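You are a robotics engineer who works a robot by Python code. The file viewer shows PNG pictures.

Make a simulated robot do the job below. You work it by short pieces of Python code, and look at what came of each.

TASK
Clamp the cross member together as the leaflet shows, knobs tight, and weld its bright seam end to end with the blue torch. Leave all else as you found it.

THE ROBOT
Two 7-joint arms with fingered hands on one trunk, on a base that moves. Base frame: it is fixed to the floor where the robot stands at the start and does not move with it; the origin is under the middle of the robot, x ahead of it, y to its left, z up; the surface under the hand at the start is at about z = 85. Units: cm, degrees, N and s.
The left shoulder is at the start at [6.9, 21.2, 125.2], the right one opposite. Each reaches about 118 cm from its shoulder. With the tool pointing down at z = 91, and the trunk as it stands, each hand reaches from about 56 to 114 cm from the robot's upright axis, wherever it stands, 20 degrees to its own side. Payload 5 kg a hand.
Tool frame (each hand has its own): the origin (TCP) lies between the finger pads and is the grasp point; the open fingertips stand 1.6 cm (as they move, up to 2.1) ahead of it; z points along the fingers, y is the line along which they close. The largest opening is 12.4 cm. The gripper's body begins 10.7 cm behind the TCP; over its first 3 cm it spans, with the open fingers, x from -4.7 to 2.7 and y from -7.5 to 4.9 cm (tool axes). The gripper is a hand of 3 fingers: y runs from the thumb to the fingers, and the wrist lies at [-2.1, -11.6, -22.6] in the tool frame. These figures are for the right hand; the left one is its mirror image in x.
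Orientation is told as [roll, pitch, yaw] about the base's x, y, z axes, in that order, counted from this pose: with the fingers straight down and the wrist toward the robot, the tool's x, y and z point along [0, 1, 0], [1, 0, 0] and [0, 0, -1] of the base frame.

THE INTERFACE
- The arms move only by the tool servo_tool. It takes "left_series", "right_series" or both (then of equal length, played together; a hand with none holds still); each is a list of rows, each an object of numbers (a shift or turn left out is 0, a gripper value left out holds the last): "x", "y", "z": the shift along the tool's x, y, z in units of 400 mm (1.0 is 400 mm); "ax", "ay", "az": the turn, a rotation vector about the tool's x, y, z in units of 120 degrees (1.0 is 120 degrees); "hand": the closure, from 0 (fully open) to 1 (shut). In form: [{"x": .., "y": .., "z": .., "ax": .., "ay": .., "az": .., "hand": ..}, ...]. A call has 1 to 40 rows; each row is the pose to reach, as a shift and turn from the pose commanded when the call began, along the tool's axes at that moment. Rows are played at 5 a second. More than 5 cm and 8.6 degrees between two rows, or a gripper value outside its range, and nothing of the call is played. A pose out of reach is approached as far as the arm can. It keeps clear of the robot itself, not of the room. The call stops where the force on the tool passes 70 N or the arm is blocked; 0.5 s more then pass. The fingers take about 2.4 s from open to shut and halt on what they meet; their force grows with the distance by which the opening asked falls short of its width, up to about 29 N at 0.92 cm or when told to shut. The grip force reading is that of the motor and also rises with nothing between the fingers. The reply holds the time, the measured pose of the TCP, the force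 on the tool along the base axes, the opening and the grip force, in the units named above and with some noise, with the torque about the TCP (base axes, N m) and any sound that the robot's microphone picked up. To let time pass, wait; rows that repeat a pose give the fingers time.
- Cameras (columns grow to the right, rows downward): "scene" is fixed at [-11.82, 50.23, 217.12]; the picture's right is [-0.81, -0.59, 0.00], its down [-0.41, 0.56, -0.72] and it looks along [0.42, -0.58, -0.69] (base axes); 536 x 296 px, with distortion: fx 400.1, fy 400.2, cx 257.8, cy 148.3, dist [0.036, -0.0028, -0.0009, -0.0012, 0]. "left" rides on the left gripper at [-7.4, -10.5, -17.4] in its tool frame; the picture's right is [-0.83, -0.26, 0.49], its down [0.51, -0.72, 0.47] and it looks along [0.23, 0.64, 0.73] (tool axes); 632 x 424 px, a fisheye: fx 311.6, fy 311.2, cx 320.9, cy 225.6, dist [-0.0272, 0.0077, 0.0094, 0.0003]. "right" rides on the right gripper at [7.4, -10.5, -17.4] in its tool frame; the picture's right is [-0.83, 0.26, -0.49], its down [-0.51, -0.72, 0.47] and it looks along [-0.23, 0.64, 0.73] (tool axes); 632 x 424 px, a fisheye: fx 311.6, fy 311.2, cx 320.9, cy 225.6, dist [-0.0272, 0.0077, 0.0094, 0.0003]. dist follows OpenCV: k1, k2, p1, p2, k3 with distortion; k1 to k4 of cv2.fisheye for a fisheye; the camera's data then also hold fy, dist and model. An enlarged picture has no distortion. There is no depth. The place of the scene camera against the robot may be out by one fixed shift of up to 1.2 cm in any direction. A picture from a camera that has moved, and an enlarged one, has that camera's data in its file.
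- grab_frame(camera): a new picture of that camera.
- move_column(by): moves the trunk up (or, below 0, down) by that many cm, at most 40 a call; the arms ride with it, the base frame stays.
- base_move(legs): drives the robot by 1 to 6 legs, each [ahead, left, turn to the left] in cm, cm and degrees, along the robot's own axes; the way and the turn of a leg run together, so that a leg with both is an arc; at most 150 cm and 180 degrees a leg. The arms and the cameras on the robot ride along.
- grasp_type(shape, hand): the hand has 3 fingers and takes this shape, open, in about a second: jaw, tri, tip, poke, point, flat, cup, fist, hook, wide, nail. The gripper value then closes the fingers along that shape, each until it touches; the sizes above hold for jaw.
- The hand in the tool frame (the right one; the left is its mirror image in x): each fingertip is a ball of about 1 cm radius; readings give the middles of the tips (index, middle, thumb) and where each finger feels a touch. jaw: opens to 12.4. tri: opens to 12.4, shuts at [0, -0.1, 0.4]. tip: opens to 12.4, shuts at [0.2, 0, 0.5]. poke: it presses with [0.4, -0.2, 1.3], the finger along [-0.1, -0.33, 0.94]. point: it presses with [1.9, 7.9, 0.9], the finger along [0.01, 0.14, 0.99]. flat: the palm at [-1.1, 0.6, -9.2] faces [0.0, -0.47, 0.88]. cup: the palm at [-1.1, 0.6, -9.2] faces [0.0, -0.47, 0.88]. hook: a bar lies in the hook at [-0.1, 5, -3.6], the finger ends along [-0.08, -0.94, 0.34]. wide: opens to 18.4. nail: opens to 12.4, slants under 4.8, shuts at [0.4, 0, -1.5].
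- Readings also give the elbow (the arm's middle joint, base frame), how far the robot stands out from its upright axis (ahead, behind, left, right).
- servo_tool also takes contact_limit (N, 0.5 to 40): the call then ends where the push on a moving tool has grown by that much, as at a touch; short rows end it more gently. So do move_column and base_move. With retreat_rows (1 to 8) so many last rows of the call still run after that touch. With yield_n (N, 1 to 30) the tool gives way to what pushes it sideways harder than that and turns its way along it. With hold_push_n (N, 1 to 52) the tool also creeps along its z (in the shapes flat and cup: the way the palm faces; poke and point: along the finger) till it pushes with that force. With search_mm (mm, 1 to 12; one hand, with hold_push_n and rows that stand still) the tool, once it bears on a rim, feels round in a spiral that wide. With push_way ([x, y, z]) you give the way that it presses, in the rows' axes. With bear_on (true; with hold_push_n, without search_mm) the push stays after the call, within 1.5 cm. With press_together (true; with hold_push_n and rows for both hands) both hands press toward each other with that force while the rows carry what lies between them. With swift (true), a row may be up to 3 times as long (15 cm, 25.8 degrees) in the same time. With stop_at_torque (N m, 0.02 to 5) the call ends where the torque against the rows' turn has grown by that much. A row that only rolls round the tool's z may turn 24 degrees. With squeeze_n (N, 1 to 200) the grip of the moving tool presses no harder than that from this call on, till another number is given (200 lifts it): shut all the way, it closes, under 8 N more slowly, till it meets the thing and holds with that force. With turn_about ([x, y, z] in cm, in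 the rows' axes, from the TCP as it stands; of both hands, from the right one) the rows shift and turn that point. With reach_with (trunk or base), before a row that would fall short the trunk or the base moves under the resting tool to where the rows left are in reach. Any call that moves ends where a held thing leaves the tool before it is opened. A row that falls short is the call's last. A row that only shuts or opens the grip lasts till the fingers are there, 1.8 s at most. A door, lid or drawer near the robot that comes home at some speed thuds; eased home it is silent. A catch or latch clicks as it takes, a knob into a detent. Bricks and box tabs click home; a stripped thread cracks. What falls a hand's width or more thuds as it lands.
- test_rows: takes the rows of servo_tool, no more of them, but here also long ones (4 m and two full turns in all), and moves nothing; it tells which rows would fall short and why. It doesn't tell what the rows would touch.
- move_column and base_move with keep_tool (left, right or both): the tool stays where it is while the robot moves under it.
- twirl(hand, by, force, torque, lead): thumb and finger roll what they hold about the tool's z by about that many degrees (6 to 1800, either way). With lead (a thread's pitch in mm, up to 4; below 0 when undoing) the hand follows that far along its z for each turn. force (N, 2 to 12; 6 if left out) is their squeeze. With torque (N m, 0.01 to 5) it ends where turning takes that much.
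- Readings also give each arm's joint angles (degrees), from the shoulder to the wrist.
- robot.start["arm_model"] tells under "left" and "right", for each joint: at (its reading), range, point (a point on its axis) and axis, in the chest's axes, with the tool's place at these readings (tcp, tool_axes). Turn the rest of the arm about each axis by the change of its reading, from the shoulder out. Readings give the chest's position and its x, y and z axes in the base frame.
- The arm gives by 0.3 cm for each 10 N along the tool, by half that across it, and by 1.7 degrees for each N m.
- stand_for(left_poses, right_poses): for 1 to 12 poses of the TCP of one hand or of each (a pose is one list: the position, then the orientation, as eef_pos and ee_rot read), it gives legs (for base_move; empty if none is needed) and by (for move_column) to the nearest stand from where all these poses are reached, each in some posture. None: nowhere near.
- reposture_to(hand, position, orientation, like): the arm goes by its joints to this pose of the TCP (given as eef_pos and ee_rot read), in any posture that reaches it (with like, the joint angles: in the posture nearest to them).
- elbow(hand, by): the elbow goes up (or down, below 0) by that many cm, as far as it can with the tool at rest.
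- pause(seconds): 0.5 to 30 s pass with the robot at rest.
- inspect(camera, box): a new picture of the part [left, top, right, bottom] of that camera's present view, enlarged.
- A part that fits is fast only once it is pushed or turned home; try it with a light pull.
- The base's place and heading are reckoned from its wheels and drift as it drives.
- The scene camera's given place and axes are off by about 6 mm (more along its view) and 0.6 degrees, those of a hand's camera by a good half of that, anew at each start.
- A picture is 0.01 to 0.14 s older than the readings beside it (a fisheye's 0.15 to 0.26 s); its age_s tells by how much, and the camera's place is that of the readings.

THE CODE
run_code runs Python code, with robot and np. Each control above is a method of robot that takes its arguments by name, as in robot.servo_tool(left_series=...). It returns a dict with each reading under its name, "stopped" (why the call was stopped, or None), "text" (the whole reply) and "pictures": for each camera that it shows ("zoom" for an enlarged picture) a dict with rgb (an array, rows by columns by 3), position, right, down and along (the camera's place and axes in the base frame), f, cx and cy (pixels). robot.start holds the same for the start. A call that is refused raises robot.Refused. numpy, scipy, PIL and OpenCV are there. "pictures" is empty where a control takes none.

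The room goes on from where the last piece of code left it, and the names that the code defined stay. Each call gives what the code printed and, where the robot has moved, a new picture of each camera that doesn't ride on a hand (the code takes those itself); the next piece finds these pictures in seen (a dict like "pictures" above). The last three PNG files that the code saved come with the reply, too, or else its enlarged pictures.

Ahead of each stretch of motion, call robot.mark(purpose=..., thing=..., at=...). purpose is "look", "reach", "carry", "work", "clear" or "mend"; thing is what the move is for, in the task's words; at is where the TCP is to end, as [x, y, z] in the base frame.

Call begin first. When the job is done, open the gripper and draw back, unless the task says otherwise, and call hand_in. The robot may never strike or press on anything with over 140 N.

Request:
begin()

```text
The code runs in /workdir/runs/start0.
clock: 0.0
left_eef_pos: [84.36, -2.94, 101.19]
left_ee_rot: [0.1, 0.0, 0.0]
left_wrist_force: [-0.1, 0.9, 0.6]
left_ft_torque: [-0.01, -0.03, -0.02]
left_gripper_width: 12.36
left_grasp_force: 0.0
left_shape: jaw
left_fingertips: [[-0.92, 7.17, 0.44], [1.61, 7.15, 0.54], [-0.07, -7.21, 0.2]]
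left_joint angles: [79.5, 7.6, -37.3, 91.4, 15.9, -99.8, 37.7]
left_elbow: [47.01, 25.17, 98.76]
right_eef_pos: [58.55, -61.24, 101.22]
right_ee_rot: [0.0, 0.0, 0.0]
right_wrist_force: [1.0, -0.3, 0.4]
right_ft_torque: [0.04, 0.04, 0.0]
right_gripper_width: 12.36
right_grasp_force: 0.1
right_shape: jaw
right_fingertips: [[0.88, 7.07, 0.45], [-1.66, 7.16, 0.51], [-0.02, -7.21, 0.19]]
right_joint angles: [1.2, 72.0, 36.9, 111.1, 71.7, -69.2, 10.4]
right_elbow: [3.93, -67.3, 112.36]
trunk travel left (down, up): [-44.6, 11.8]
robot x, y, heading: [-0.26, 0.08, 0.0]
stands out: [93.9, 26.0, 33.7, 75.3]
chest position: [5.14, -0.2, 126.12]
chest axes: [[0.8982, 0.0, -0.4396], [0.0, 1.0, 0.0], [0.4396, 0.0, 0.8982]]
at 0 s; pictures: scene
```

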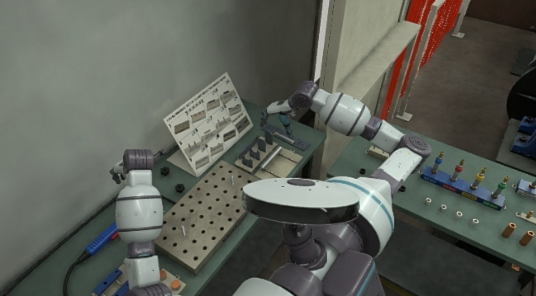

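```python
from PIL import Image
import cv2
print(robot.start.keys())
def save(p,name,scale=1):
    im=Image.fromarray(p['rgb'])
    if scale!=1: im=im.resize((int(im.width*scale),int(im.height*scale)),Image.LANCZOS)
    im.save(name)
r=robot.inspect(camera='scene',box=[155,65,265,185]); save(r['pictures']['zoom'],'a.png'); print(r['text']); print({k:v for k,v in r['pictures']['zoom'].items() if k!='rgb'}, r['pictures']['zoom']['rgb'].shape)
r=robot.grab_frame(camera='left'); save(r['pictures']['left'],'b.png',2);print(r['text'])
r=robot.grab_frame(camera='right'); save(r['pictures']['right'],'c.png',2)
print({k:v for k,v in r['pictures']['right'].items() if k!='rgb'})
```

```text
dict_keys(['stopped', 'text', 'clock', 'left_eef_pos', 'left_ee_rot', 'left_wrist_force', 'left_ft_torque', 'left_gripper_width', 'left_grasp_force', 'left_shape', 'left_fingertips', 'left_joint angles', 'left_elbow', 'right_eef_pos', 'right_ee_rot', 'right_wrist_force', 'right_ft_torque', 'right_gripper_width', 'right_grasp_force', 'right_shape', 'right_fingertips', 'right_joint angles', 'right_elbow', 'trunk travel left (down, up)', 'robot x, y, heading', 'stands out', 'chest position', 'chest axes', 'pictures', 'arm_model'])
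2.45 times; it has an f, cx and cy of its own
{'position': array([-11.82,  50.23, 217.12]), 'right': array([-0.8104, -0.5859,  0.    ]), 'down': array([-0.4057,  0.5611, -0.7215]), 'along': array([ 0.4228, -0.5847, -0.6924]), 'f': 980.0, 'cx': 384.5, 'cy': 203.5, 'age_s': 0.102} (294, 536, 3)
taken
{'position': array([ 47.9 , -53.75, 118.59]), 'right': array([ 0.2622, -0.8295,  0.493 ]), 'down': array([-0.72  , -0.5084, -0.4724]), 'along': array([ 0.6426, -0.2312, -0.7305]), 'f': 311.6, 'cx': 320.9, 'cy': 225.6, 'fy': 311.2, 'dist': array([-0.0272,  0.0077,  0.0094,  0.0003]), 'model': 'fisheye', 'age_s': 0.191}
at 0 s; pictures: a.png, b.png, c.png
```

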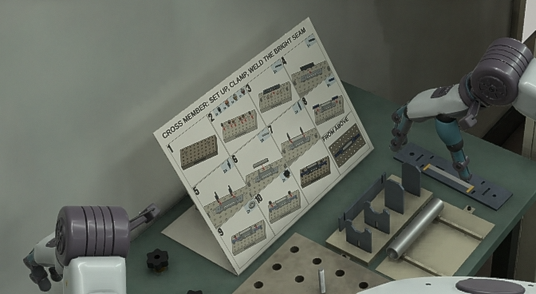

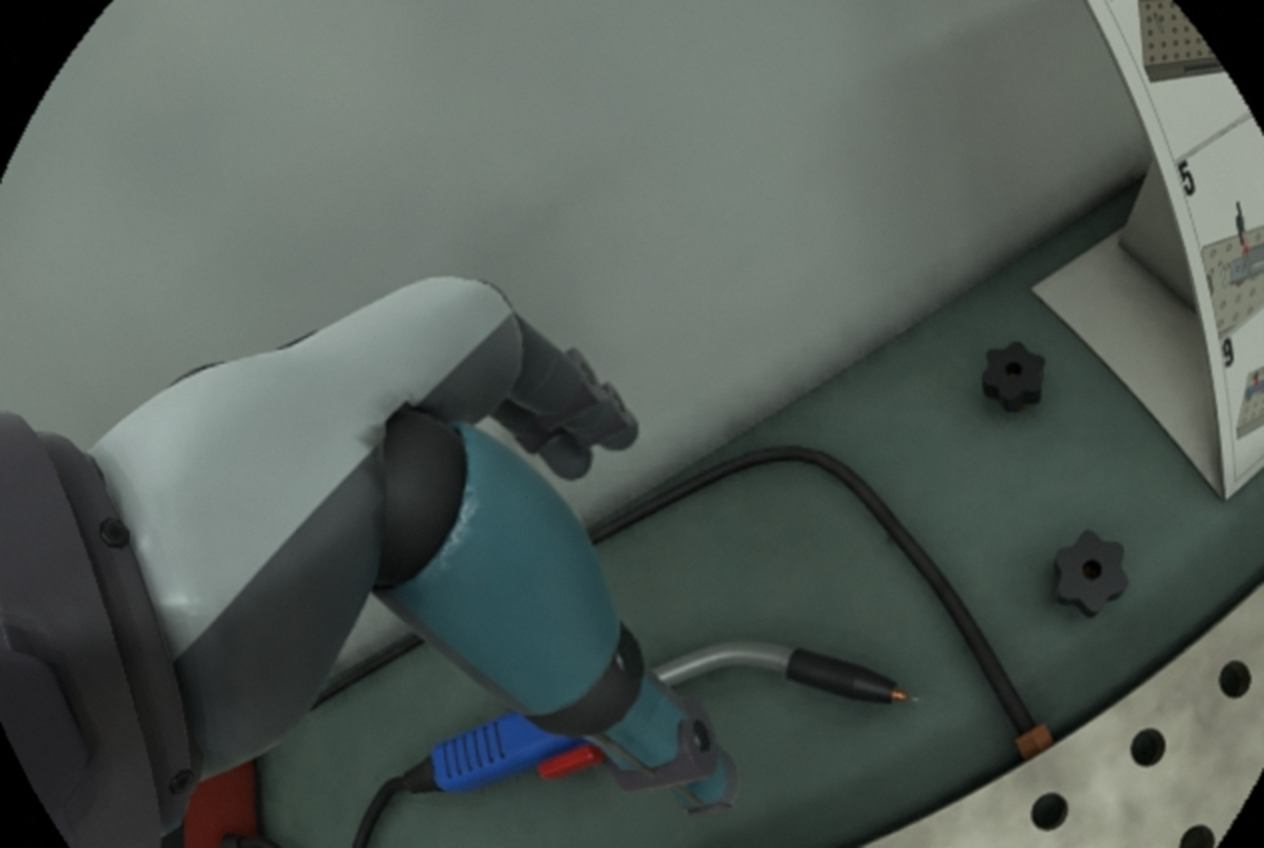

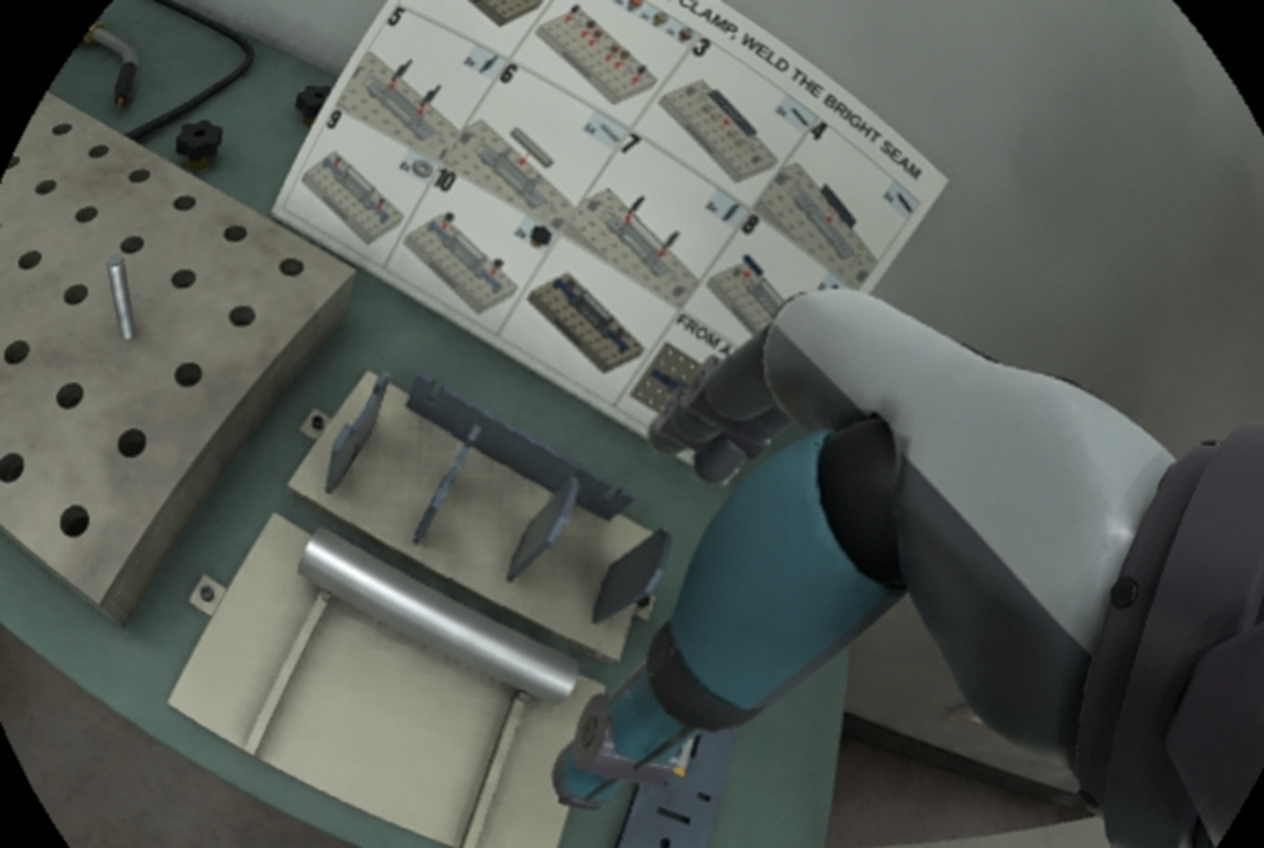

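```python
def zoom(cam,box,name=None,scale=2):
    r=robot.inspect(camera=cam,box=box); p=r['pictures']['zoom']
    if name: save(p,name,scale)
    return p
z1=zoom('scene',[170,70,255,118],'a.png',2.5)
z2=zoom('scene',[160,100,255,150],'b.png',2.5)
z3=zoom('scene',[165,130,255,180],'c.png',2.5)
print(z1['f'])
```

```text
2451.6
at 0 s; pictures: a.png, b.png, c.png
```

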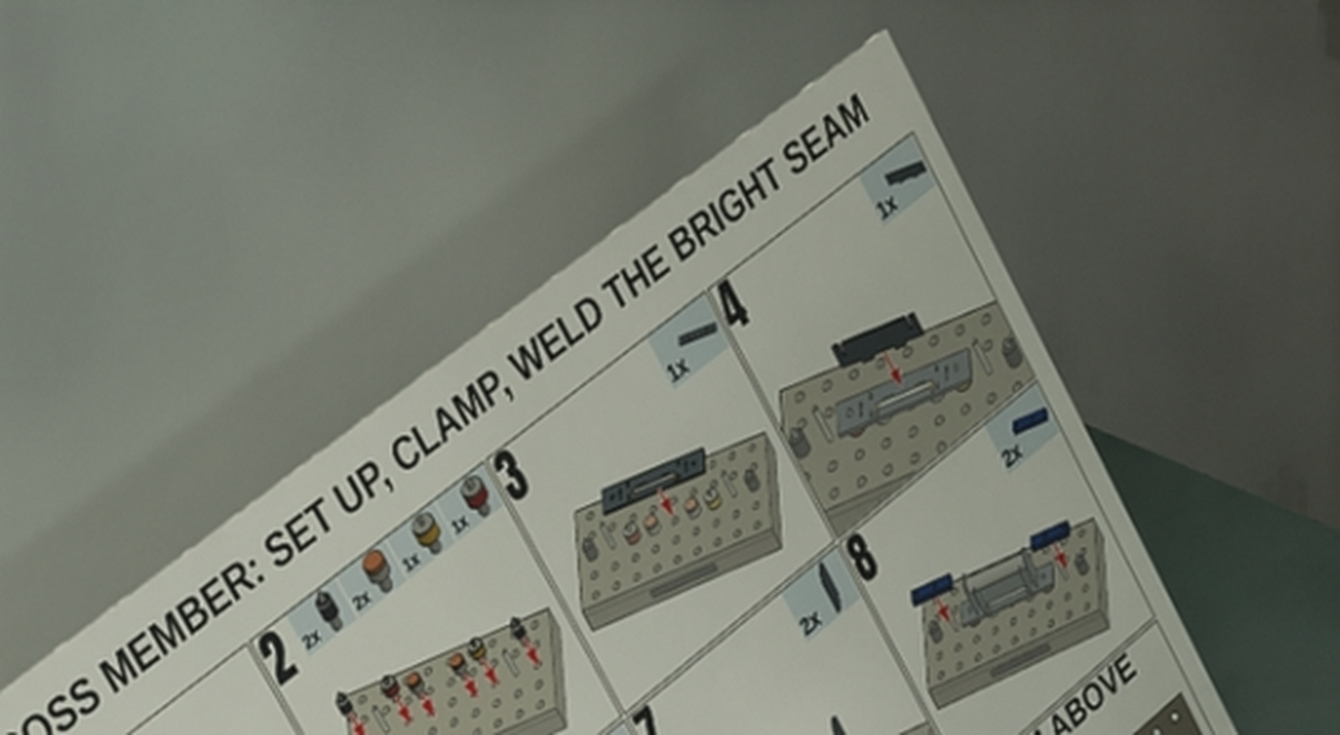

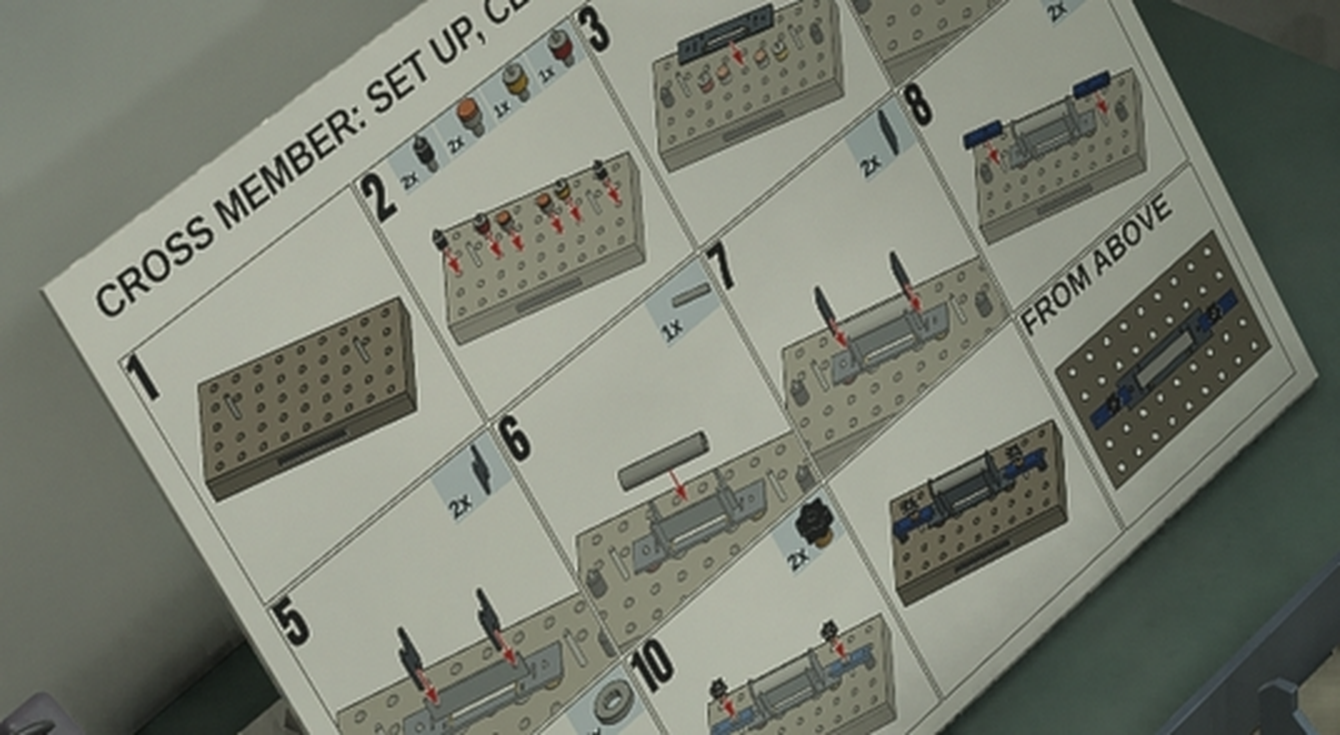

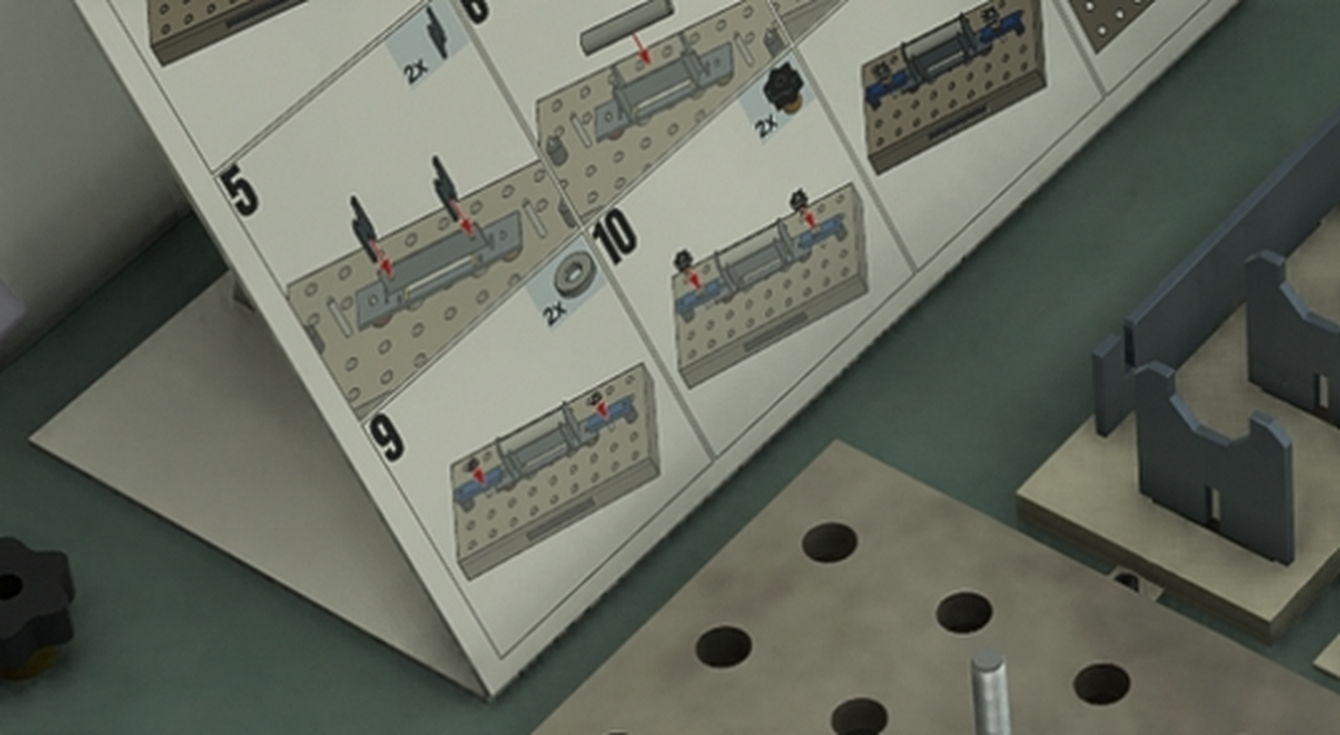

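```python
z1=zoom('right',[240,0,360,80],'a.png',2)
z2=zoom('right',[320,10,460,130],'b.png',2)
z3=zoom('right',[140,0,290,130],'c.png',2)
print(z1['f'])
```

```text
1290.7
at 0 s; pictures: a.png, b.png, c.png
```

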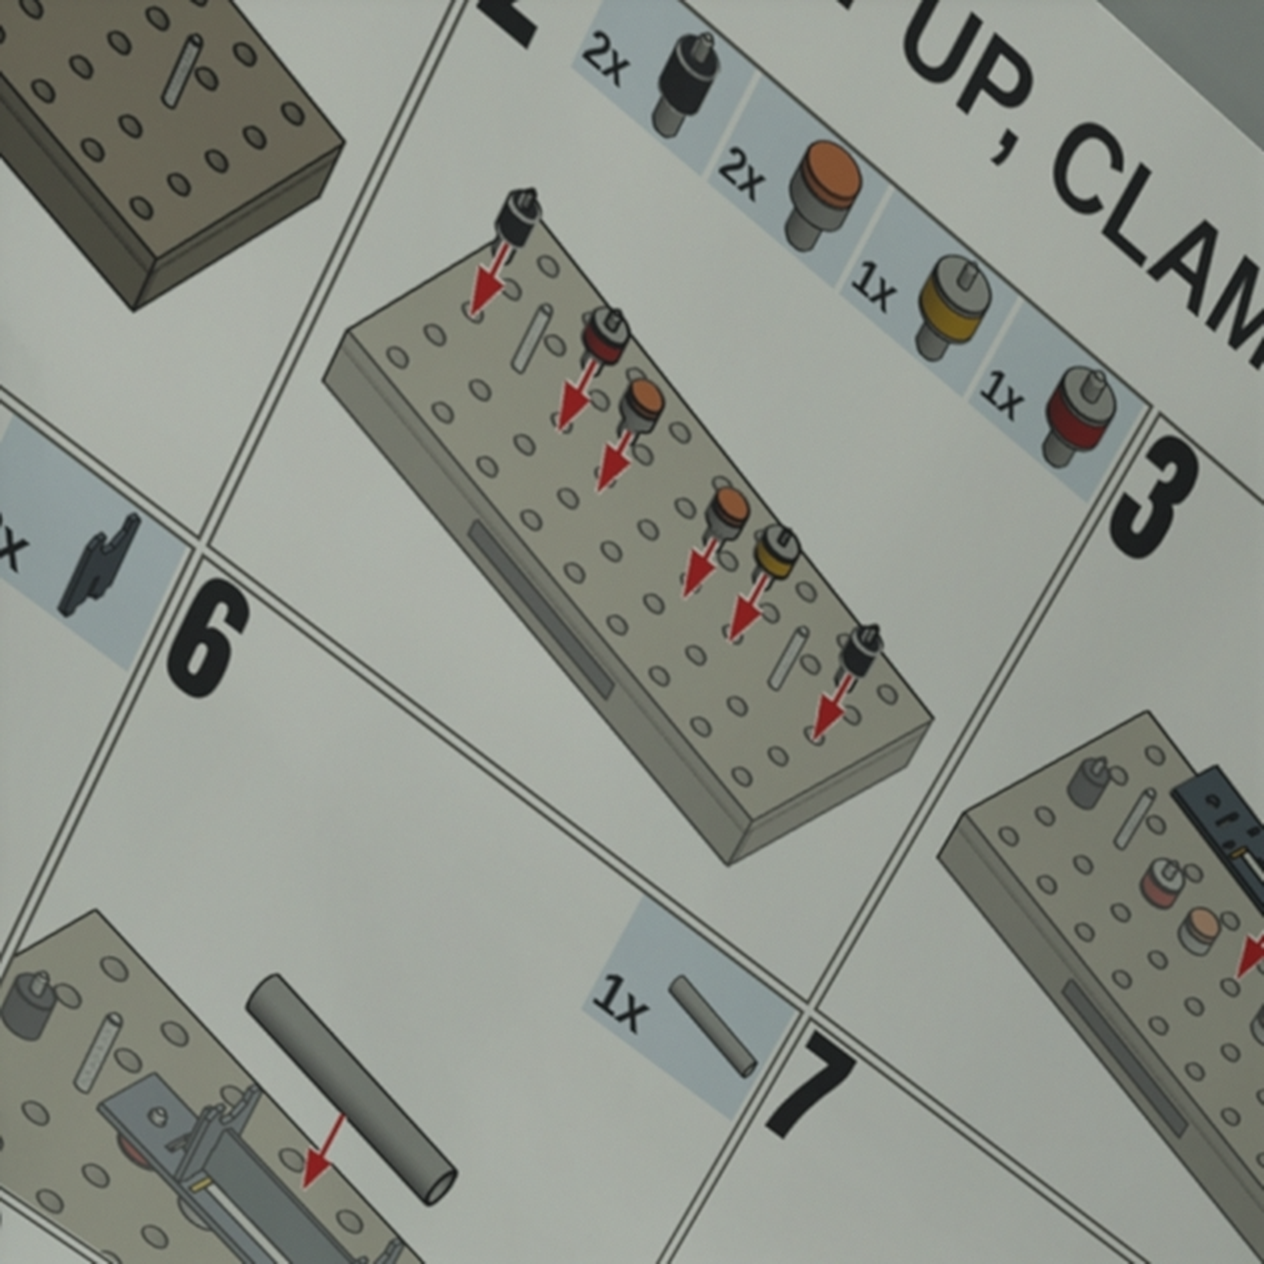

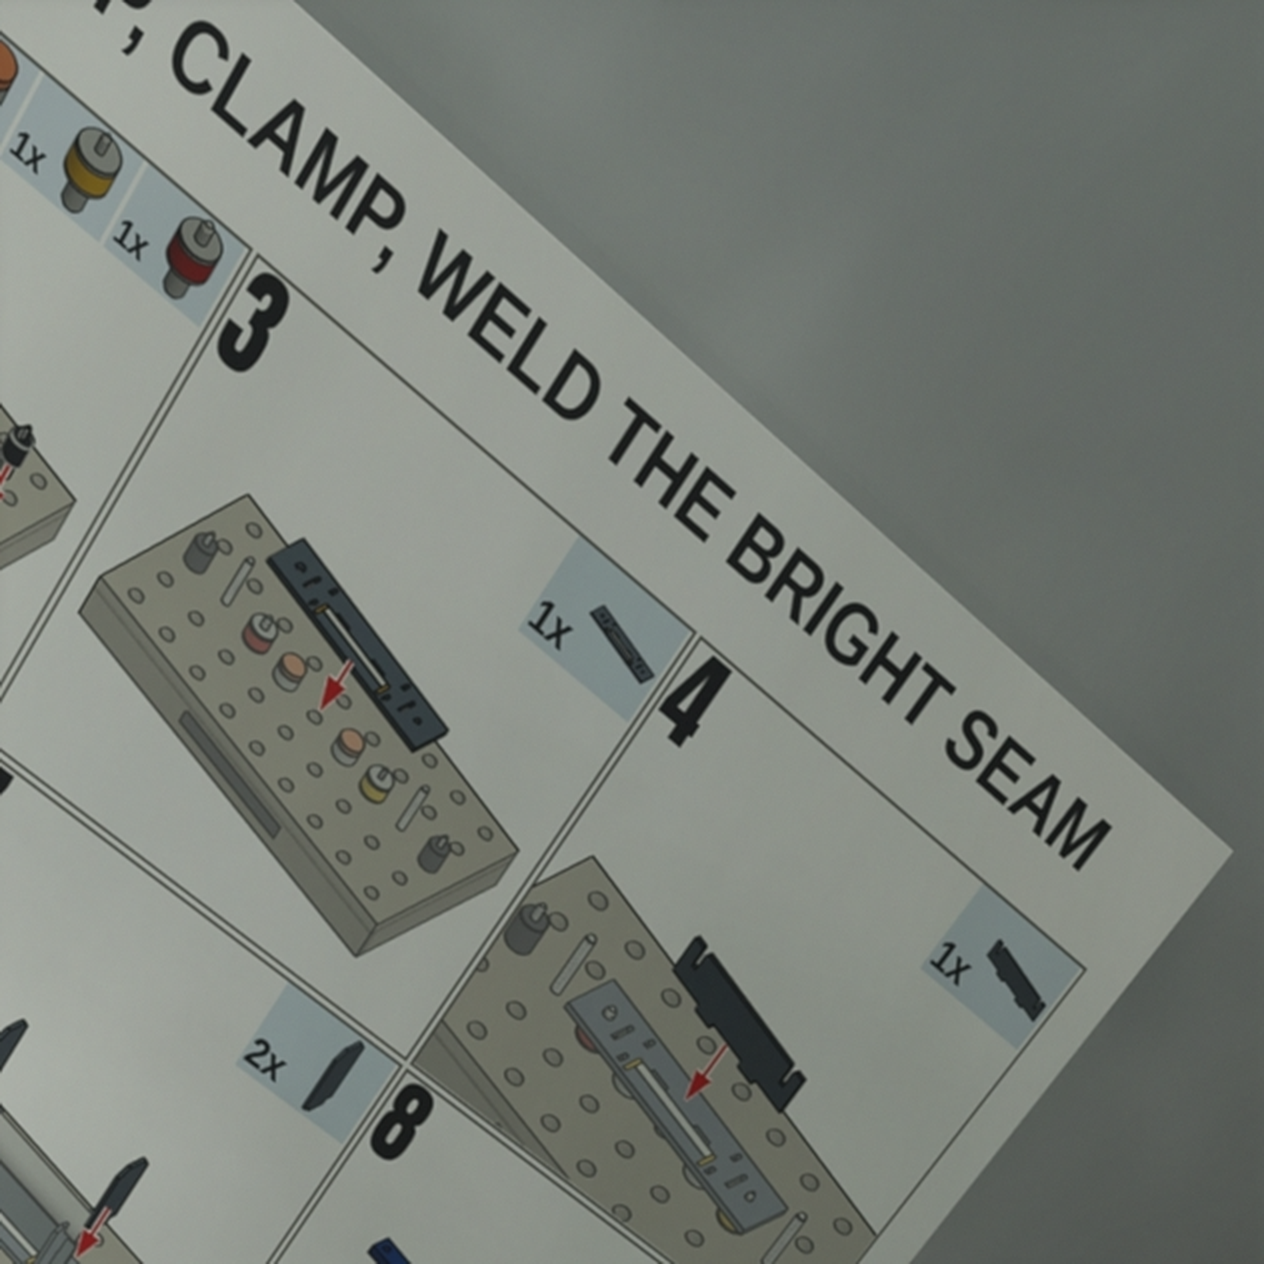

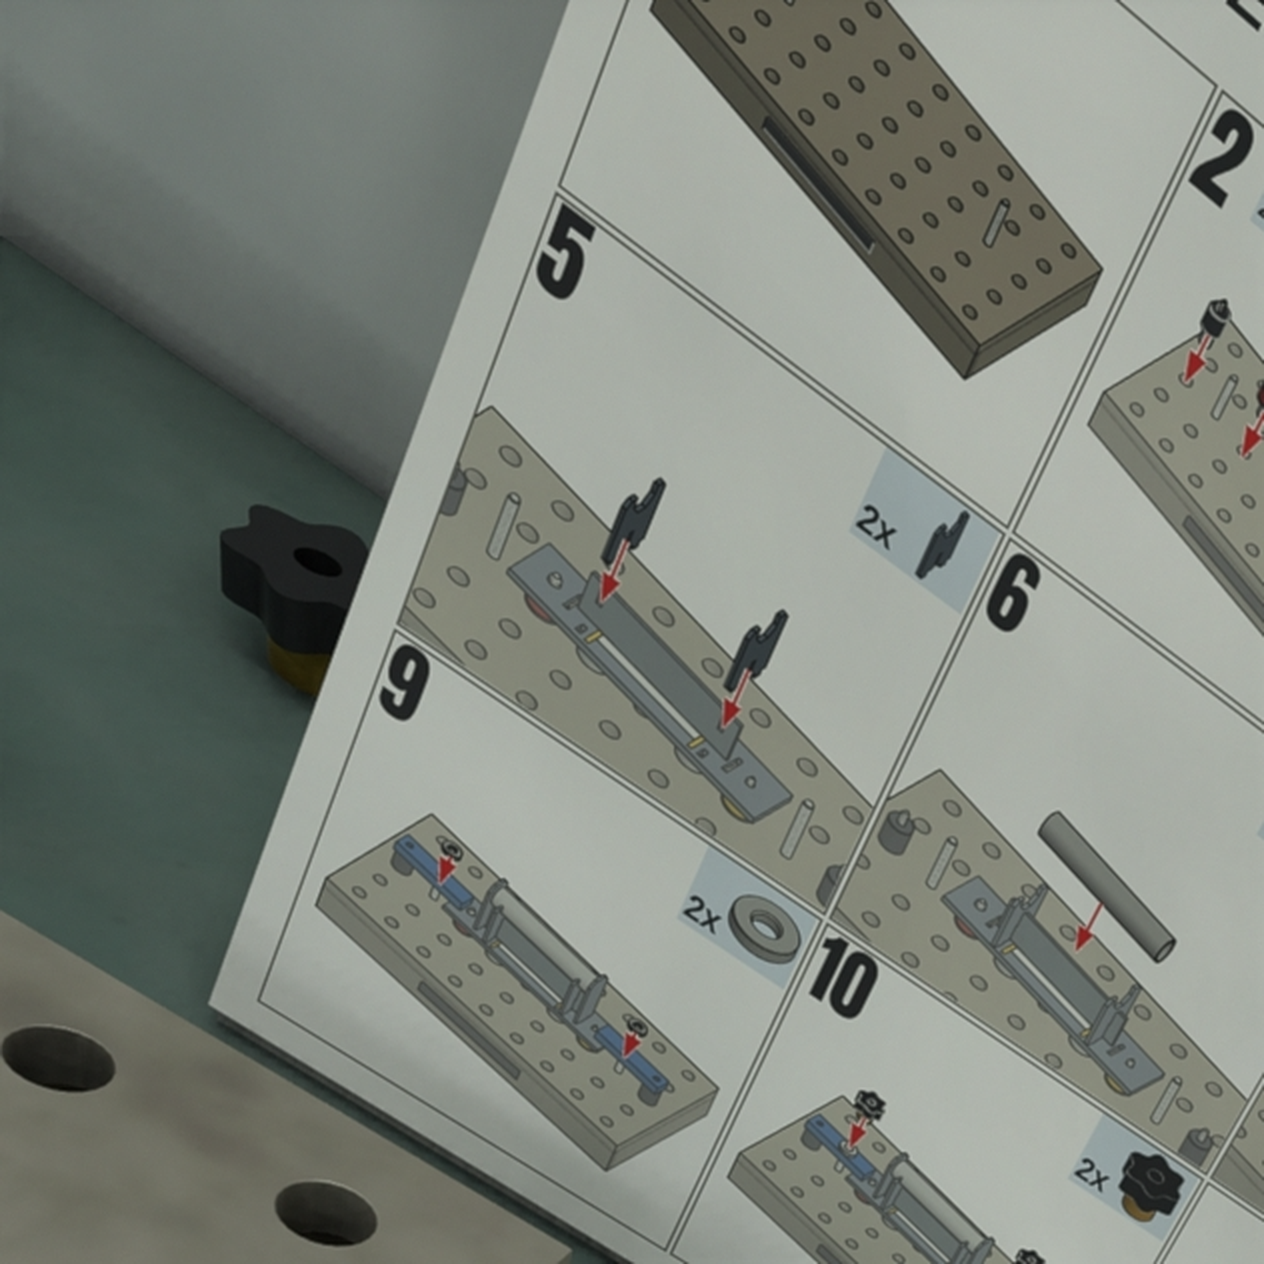

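```python
z1=zoom('right',[275,85,355,155],'a.png',2)
z2=zoom('right',[255,130,335,195],'b.png',2)
z3=zoom('right',[335,105,415,185],'c.png',2)
print(z1['f'])
```

```text
2263.3
at 0 s; pictures: a.png, b.png, c.png
```

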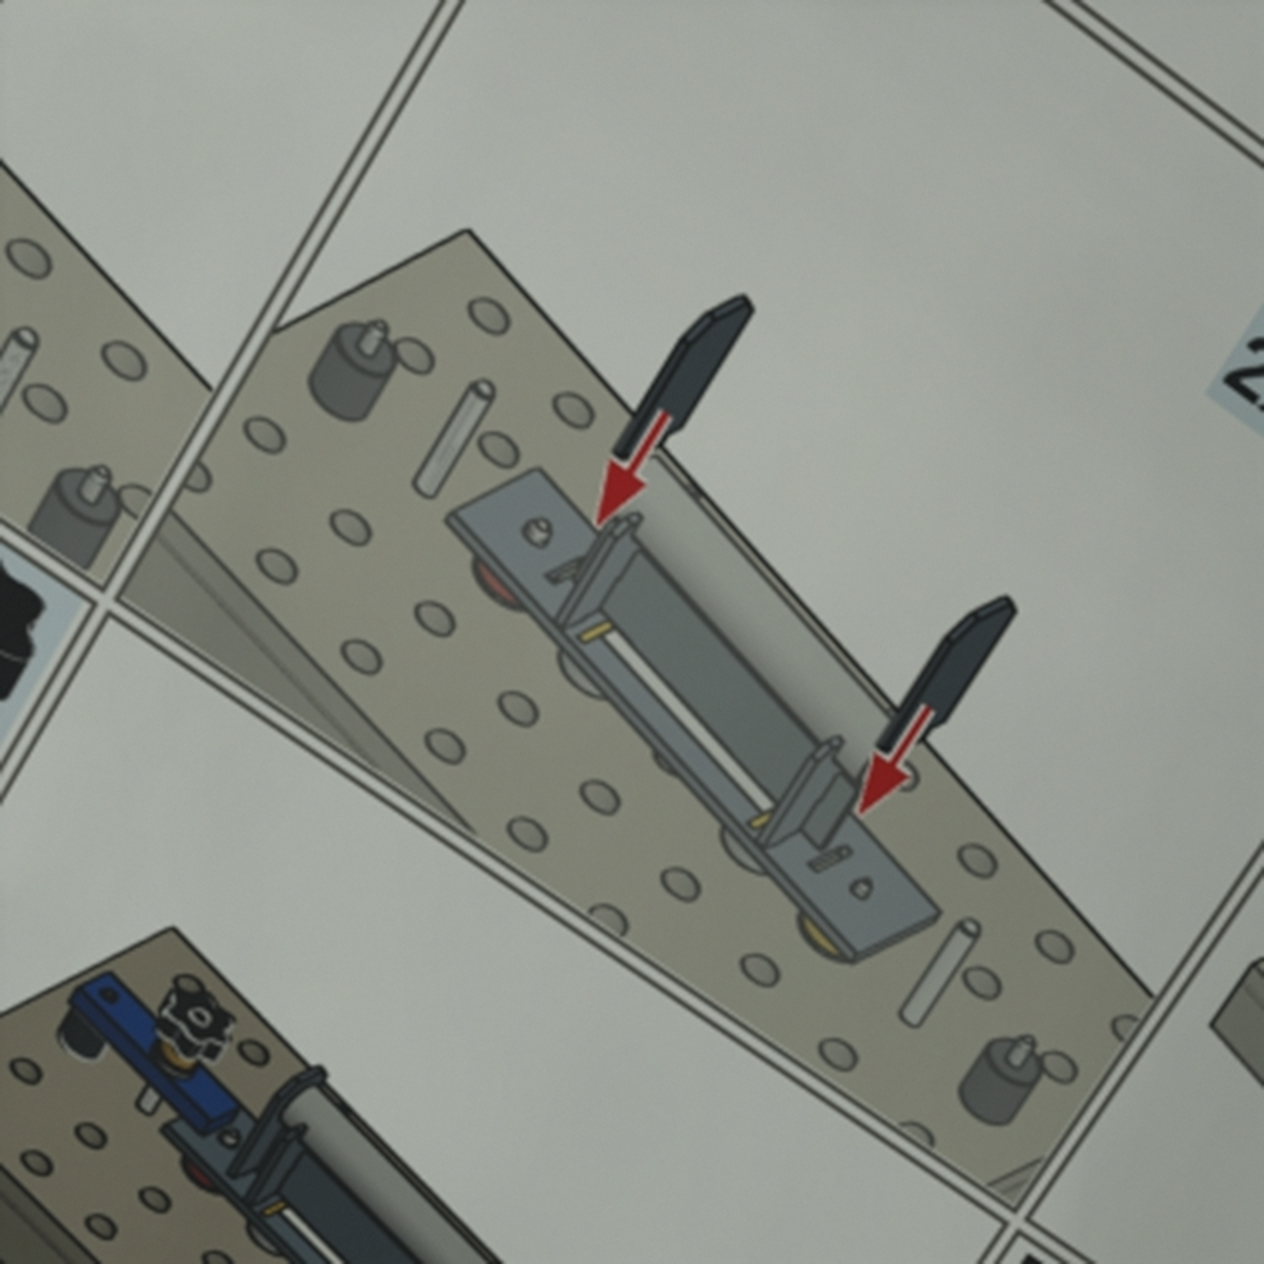

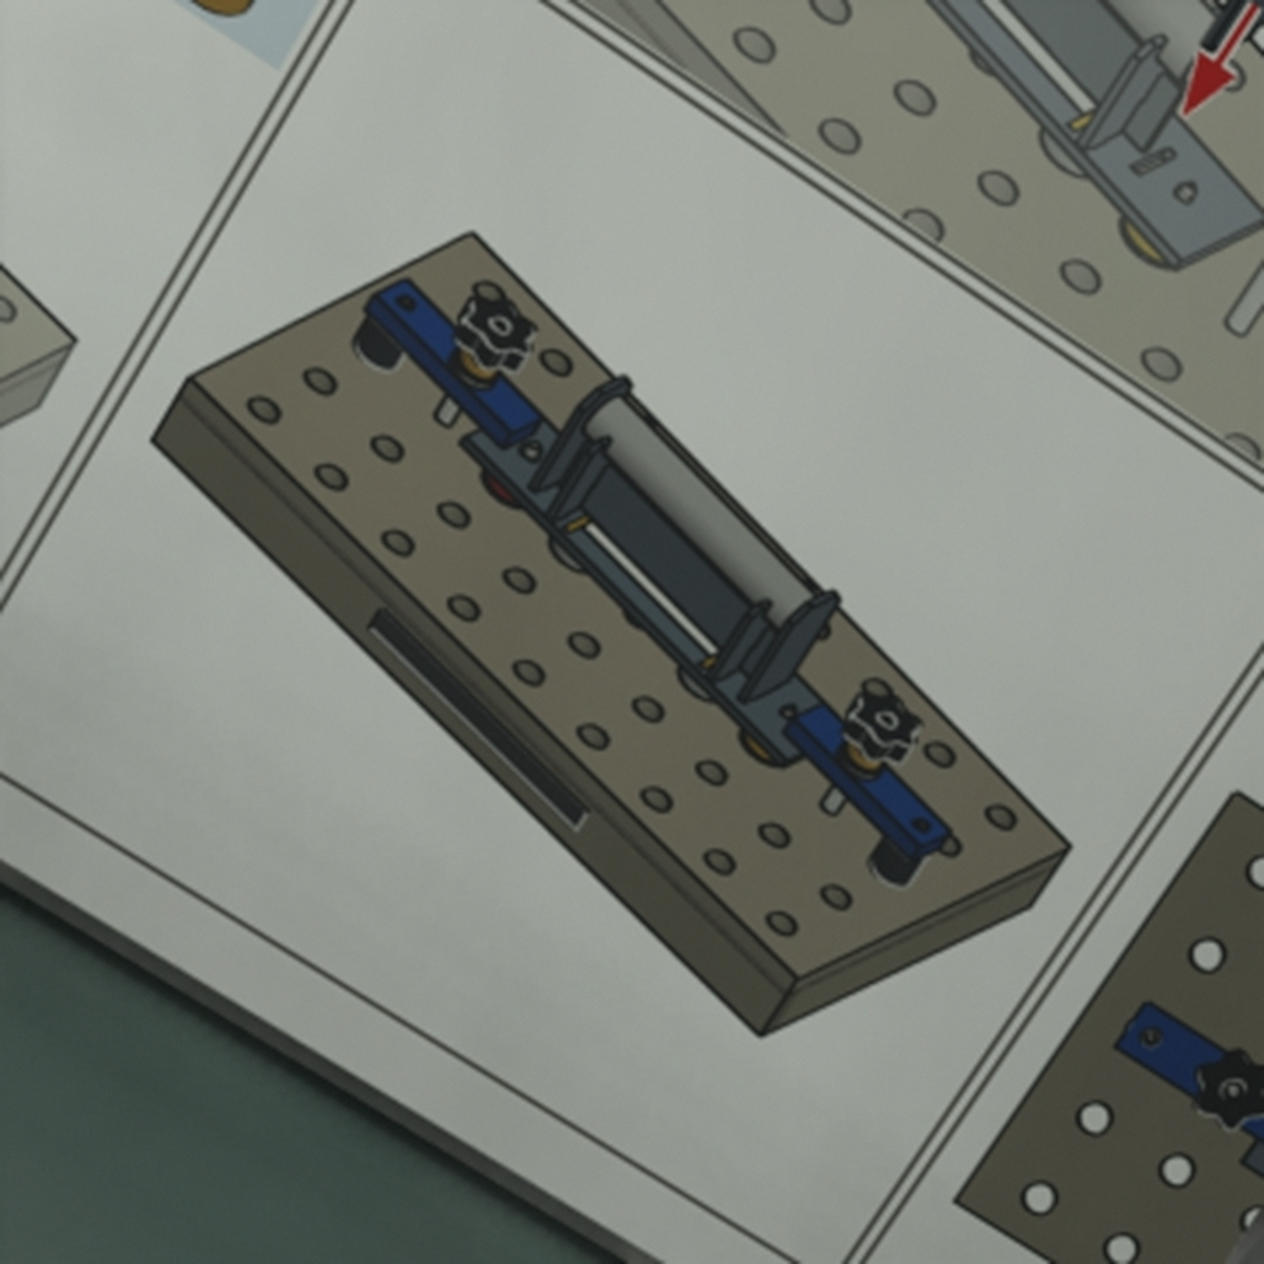

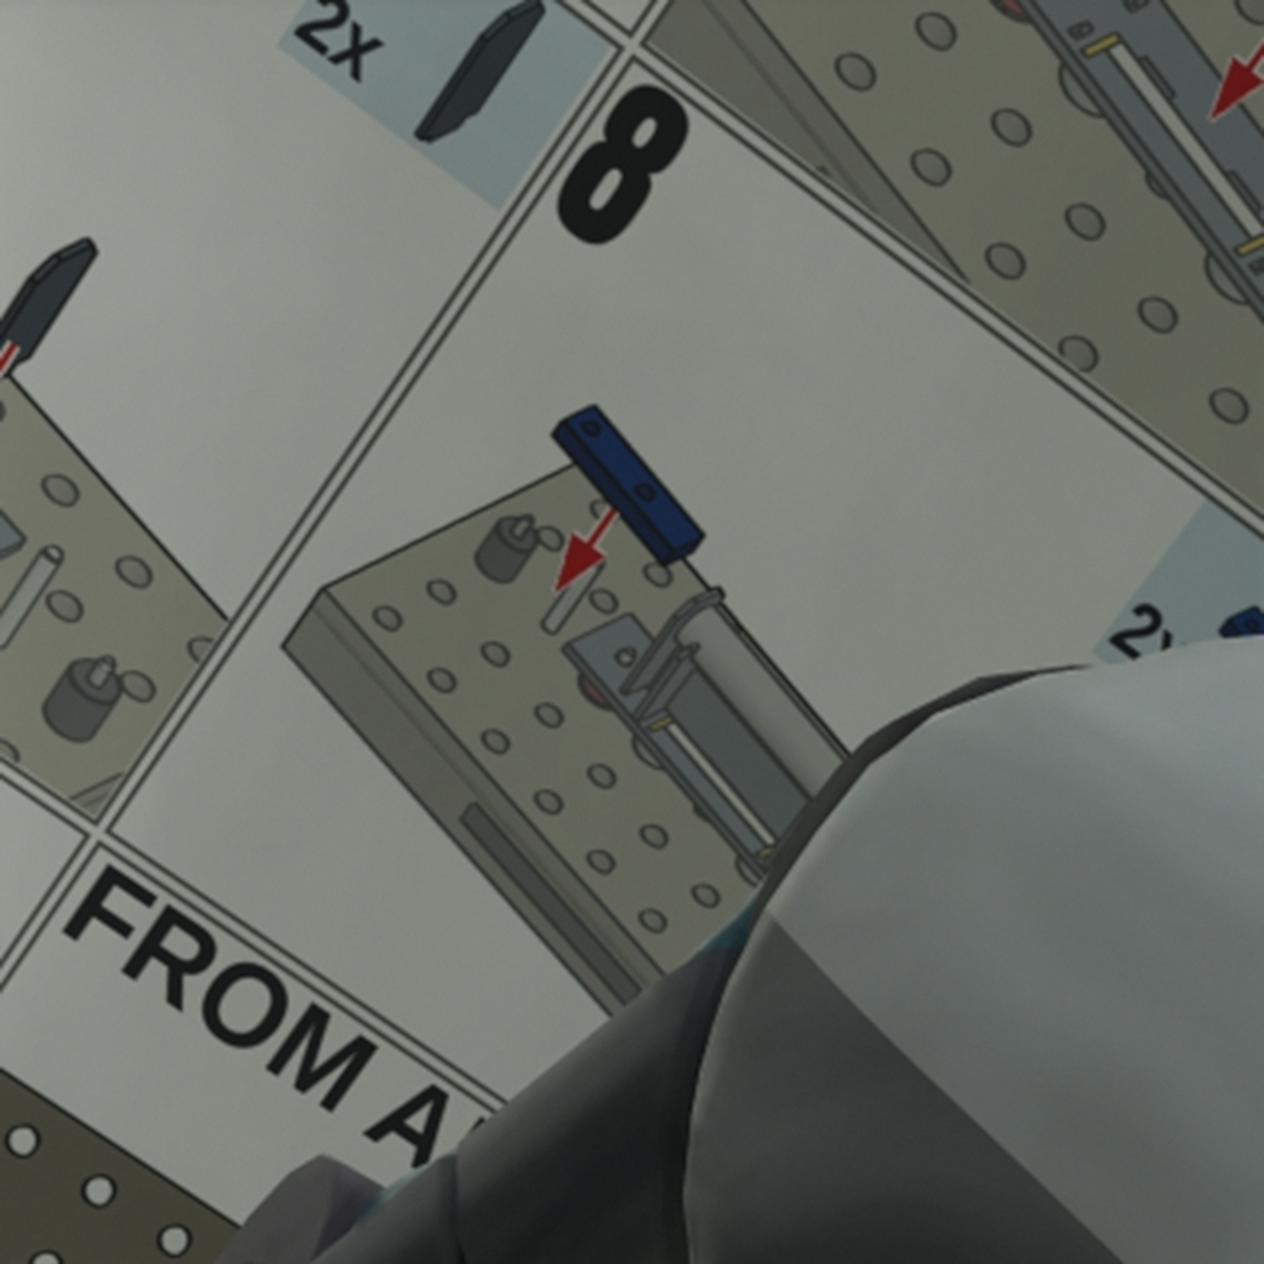

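```python
z1=zoom('scene',[225,115,320,185],'a.png',2.5)
z2=zoom('scene',[80,240,200,296],'b.png',2.5)
z3=zoom('scene',[145,155,265,280],'c.png',2.5)
print(z1['f'])
```

```text
1678.6
at 0 s; pictures: a.png, b.png, c.png
```

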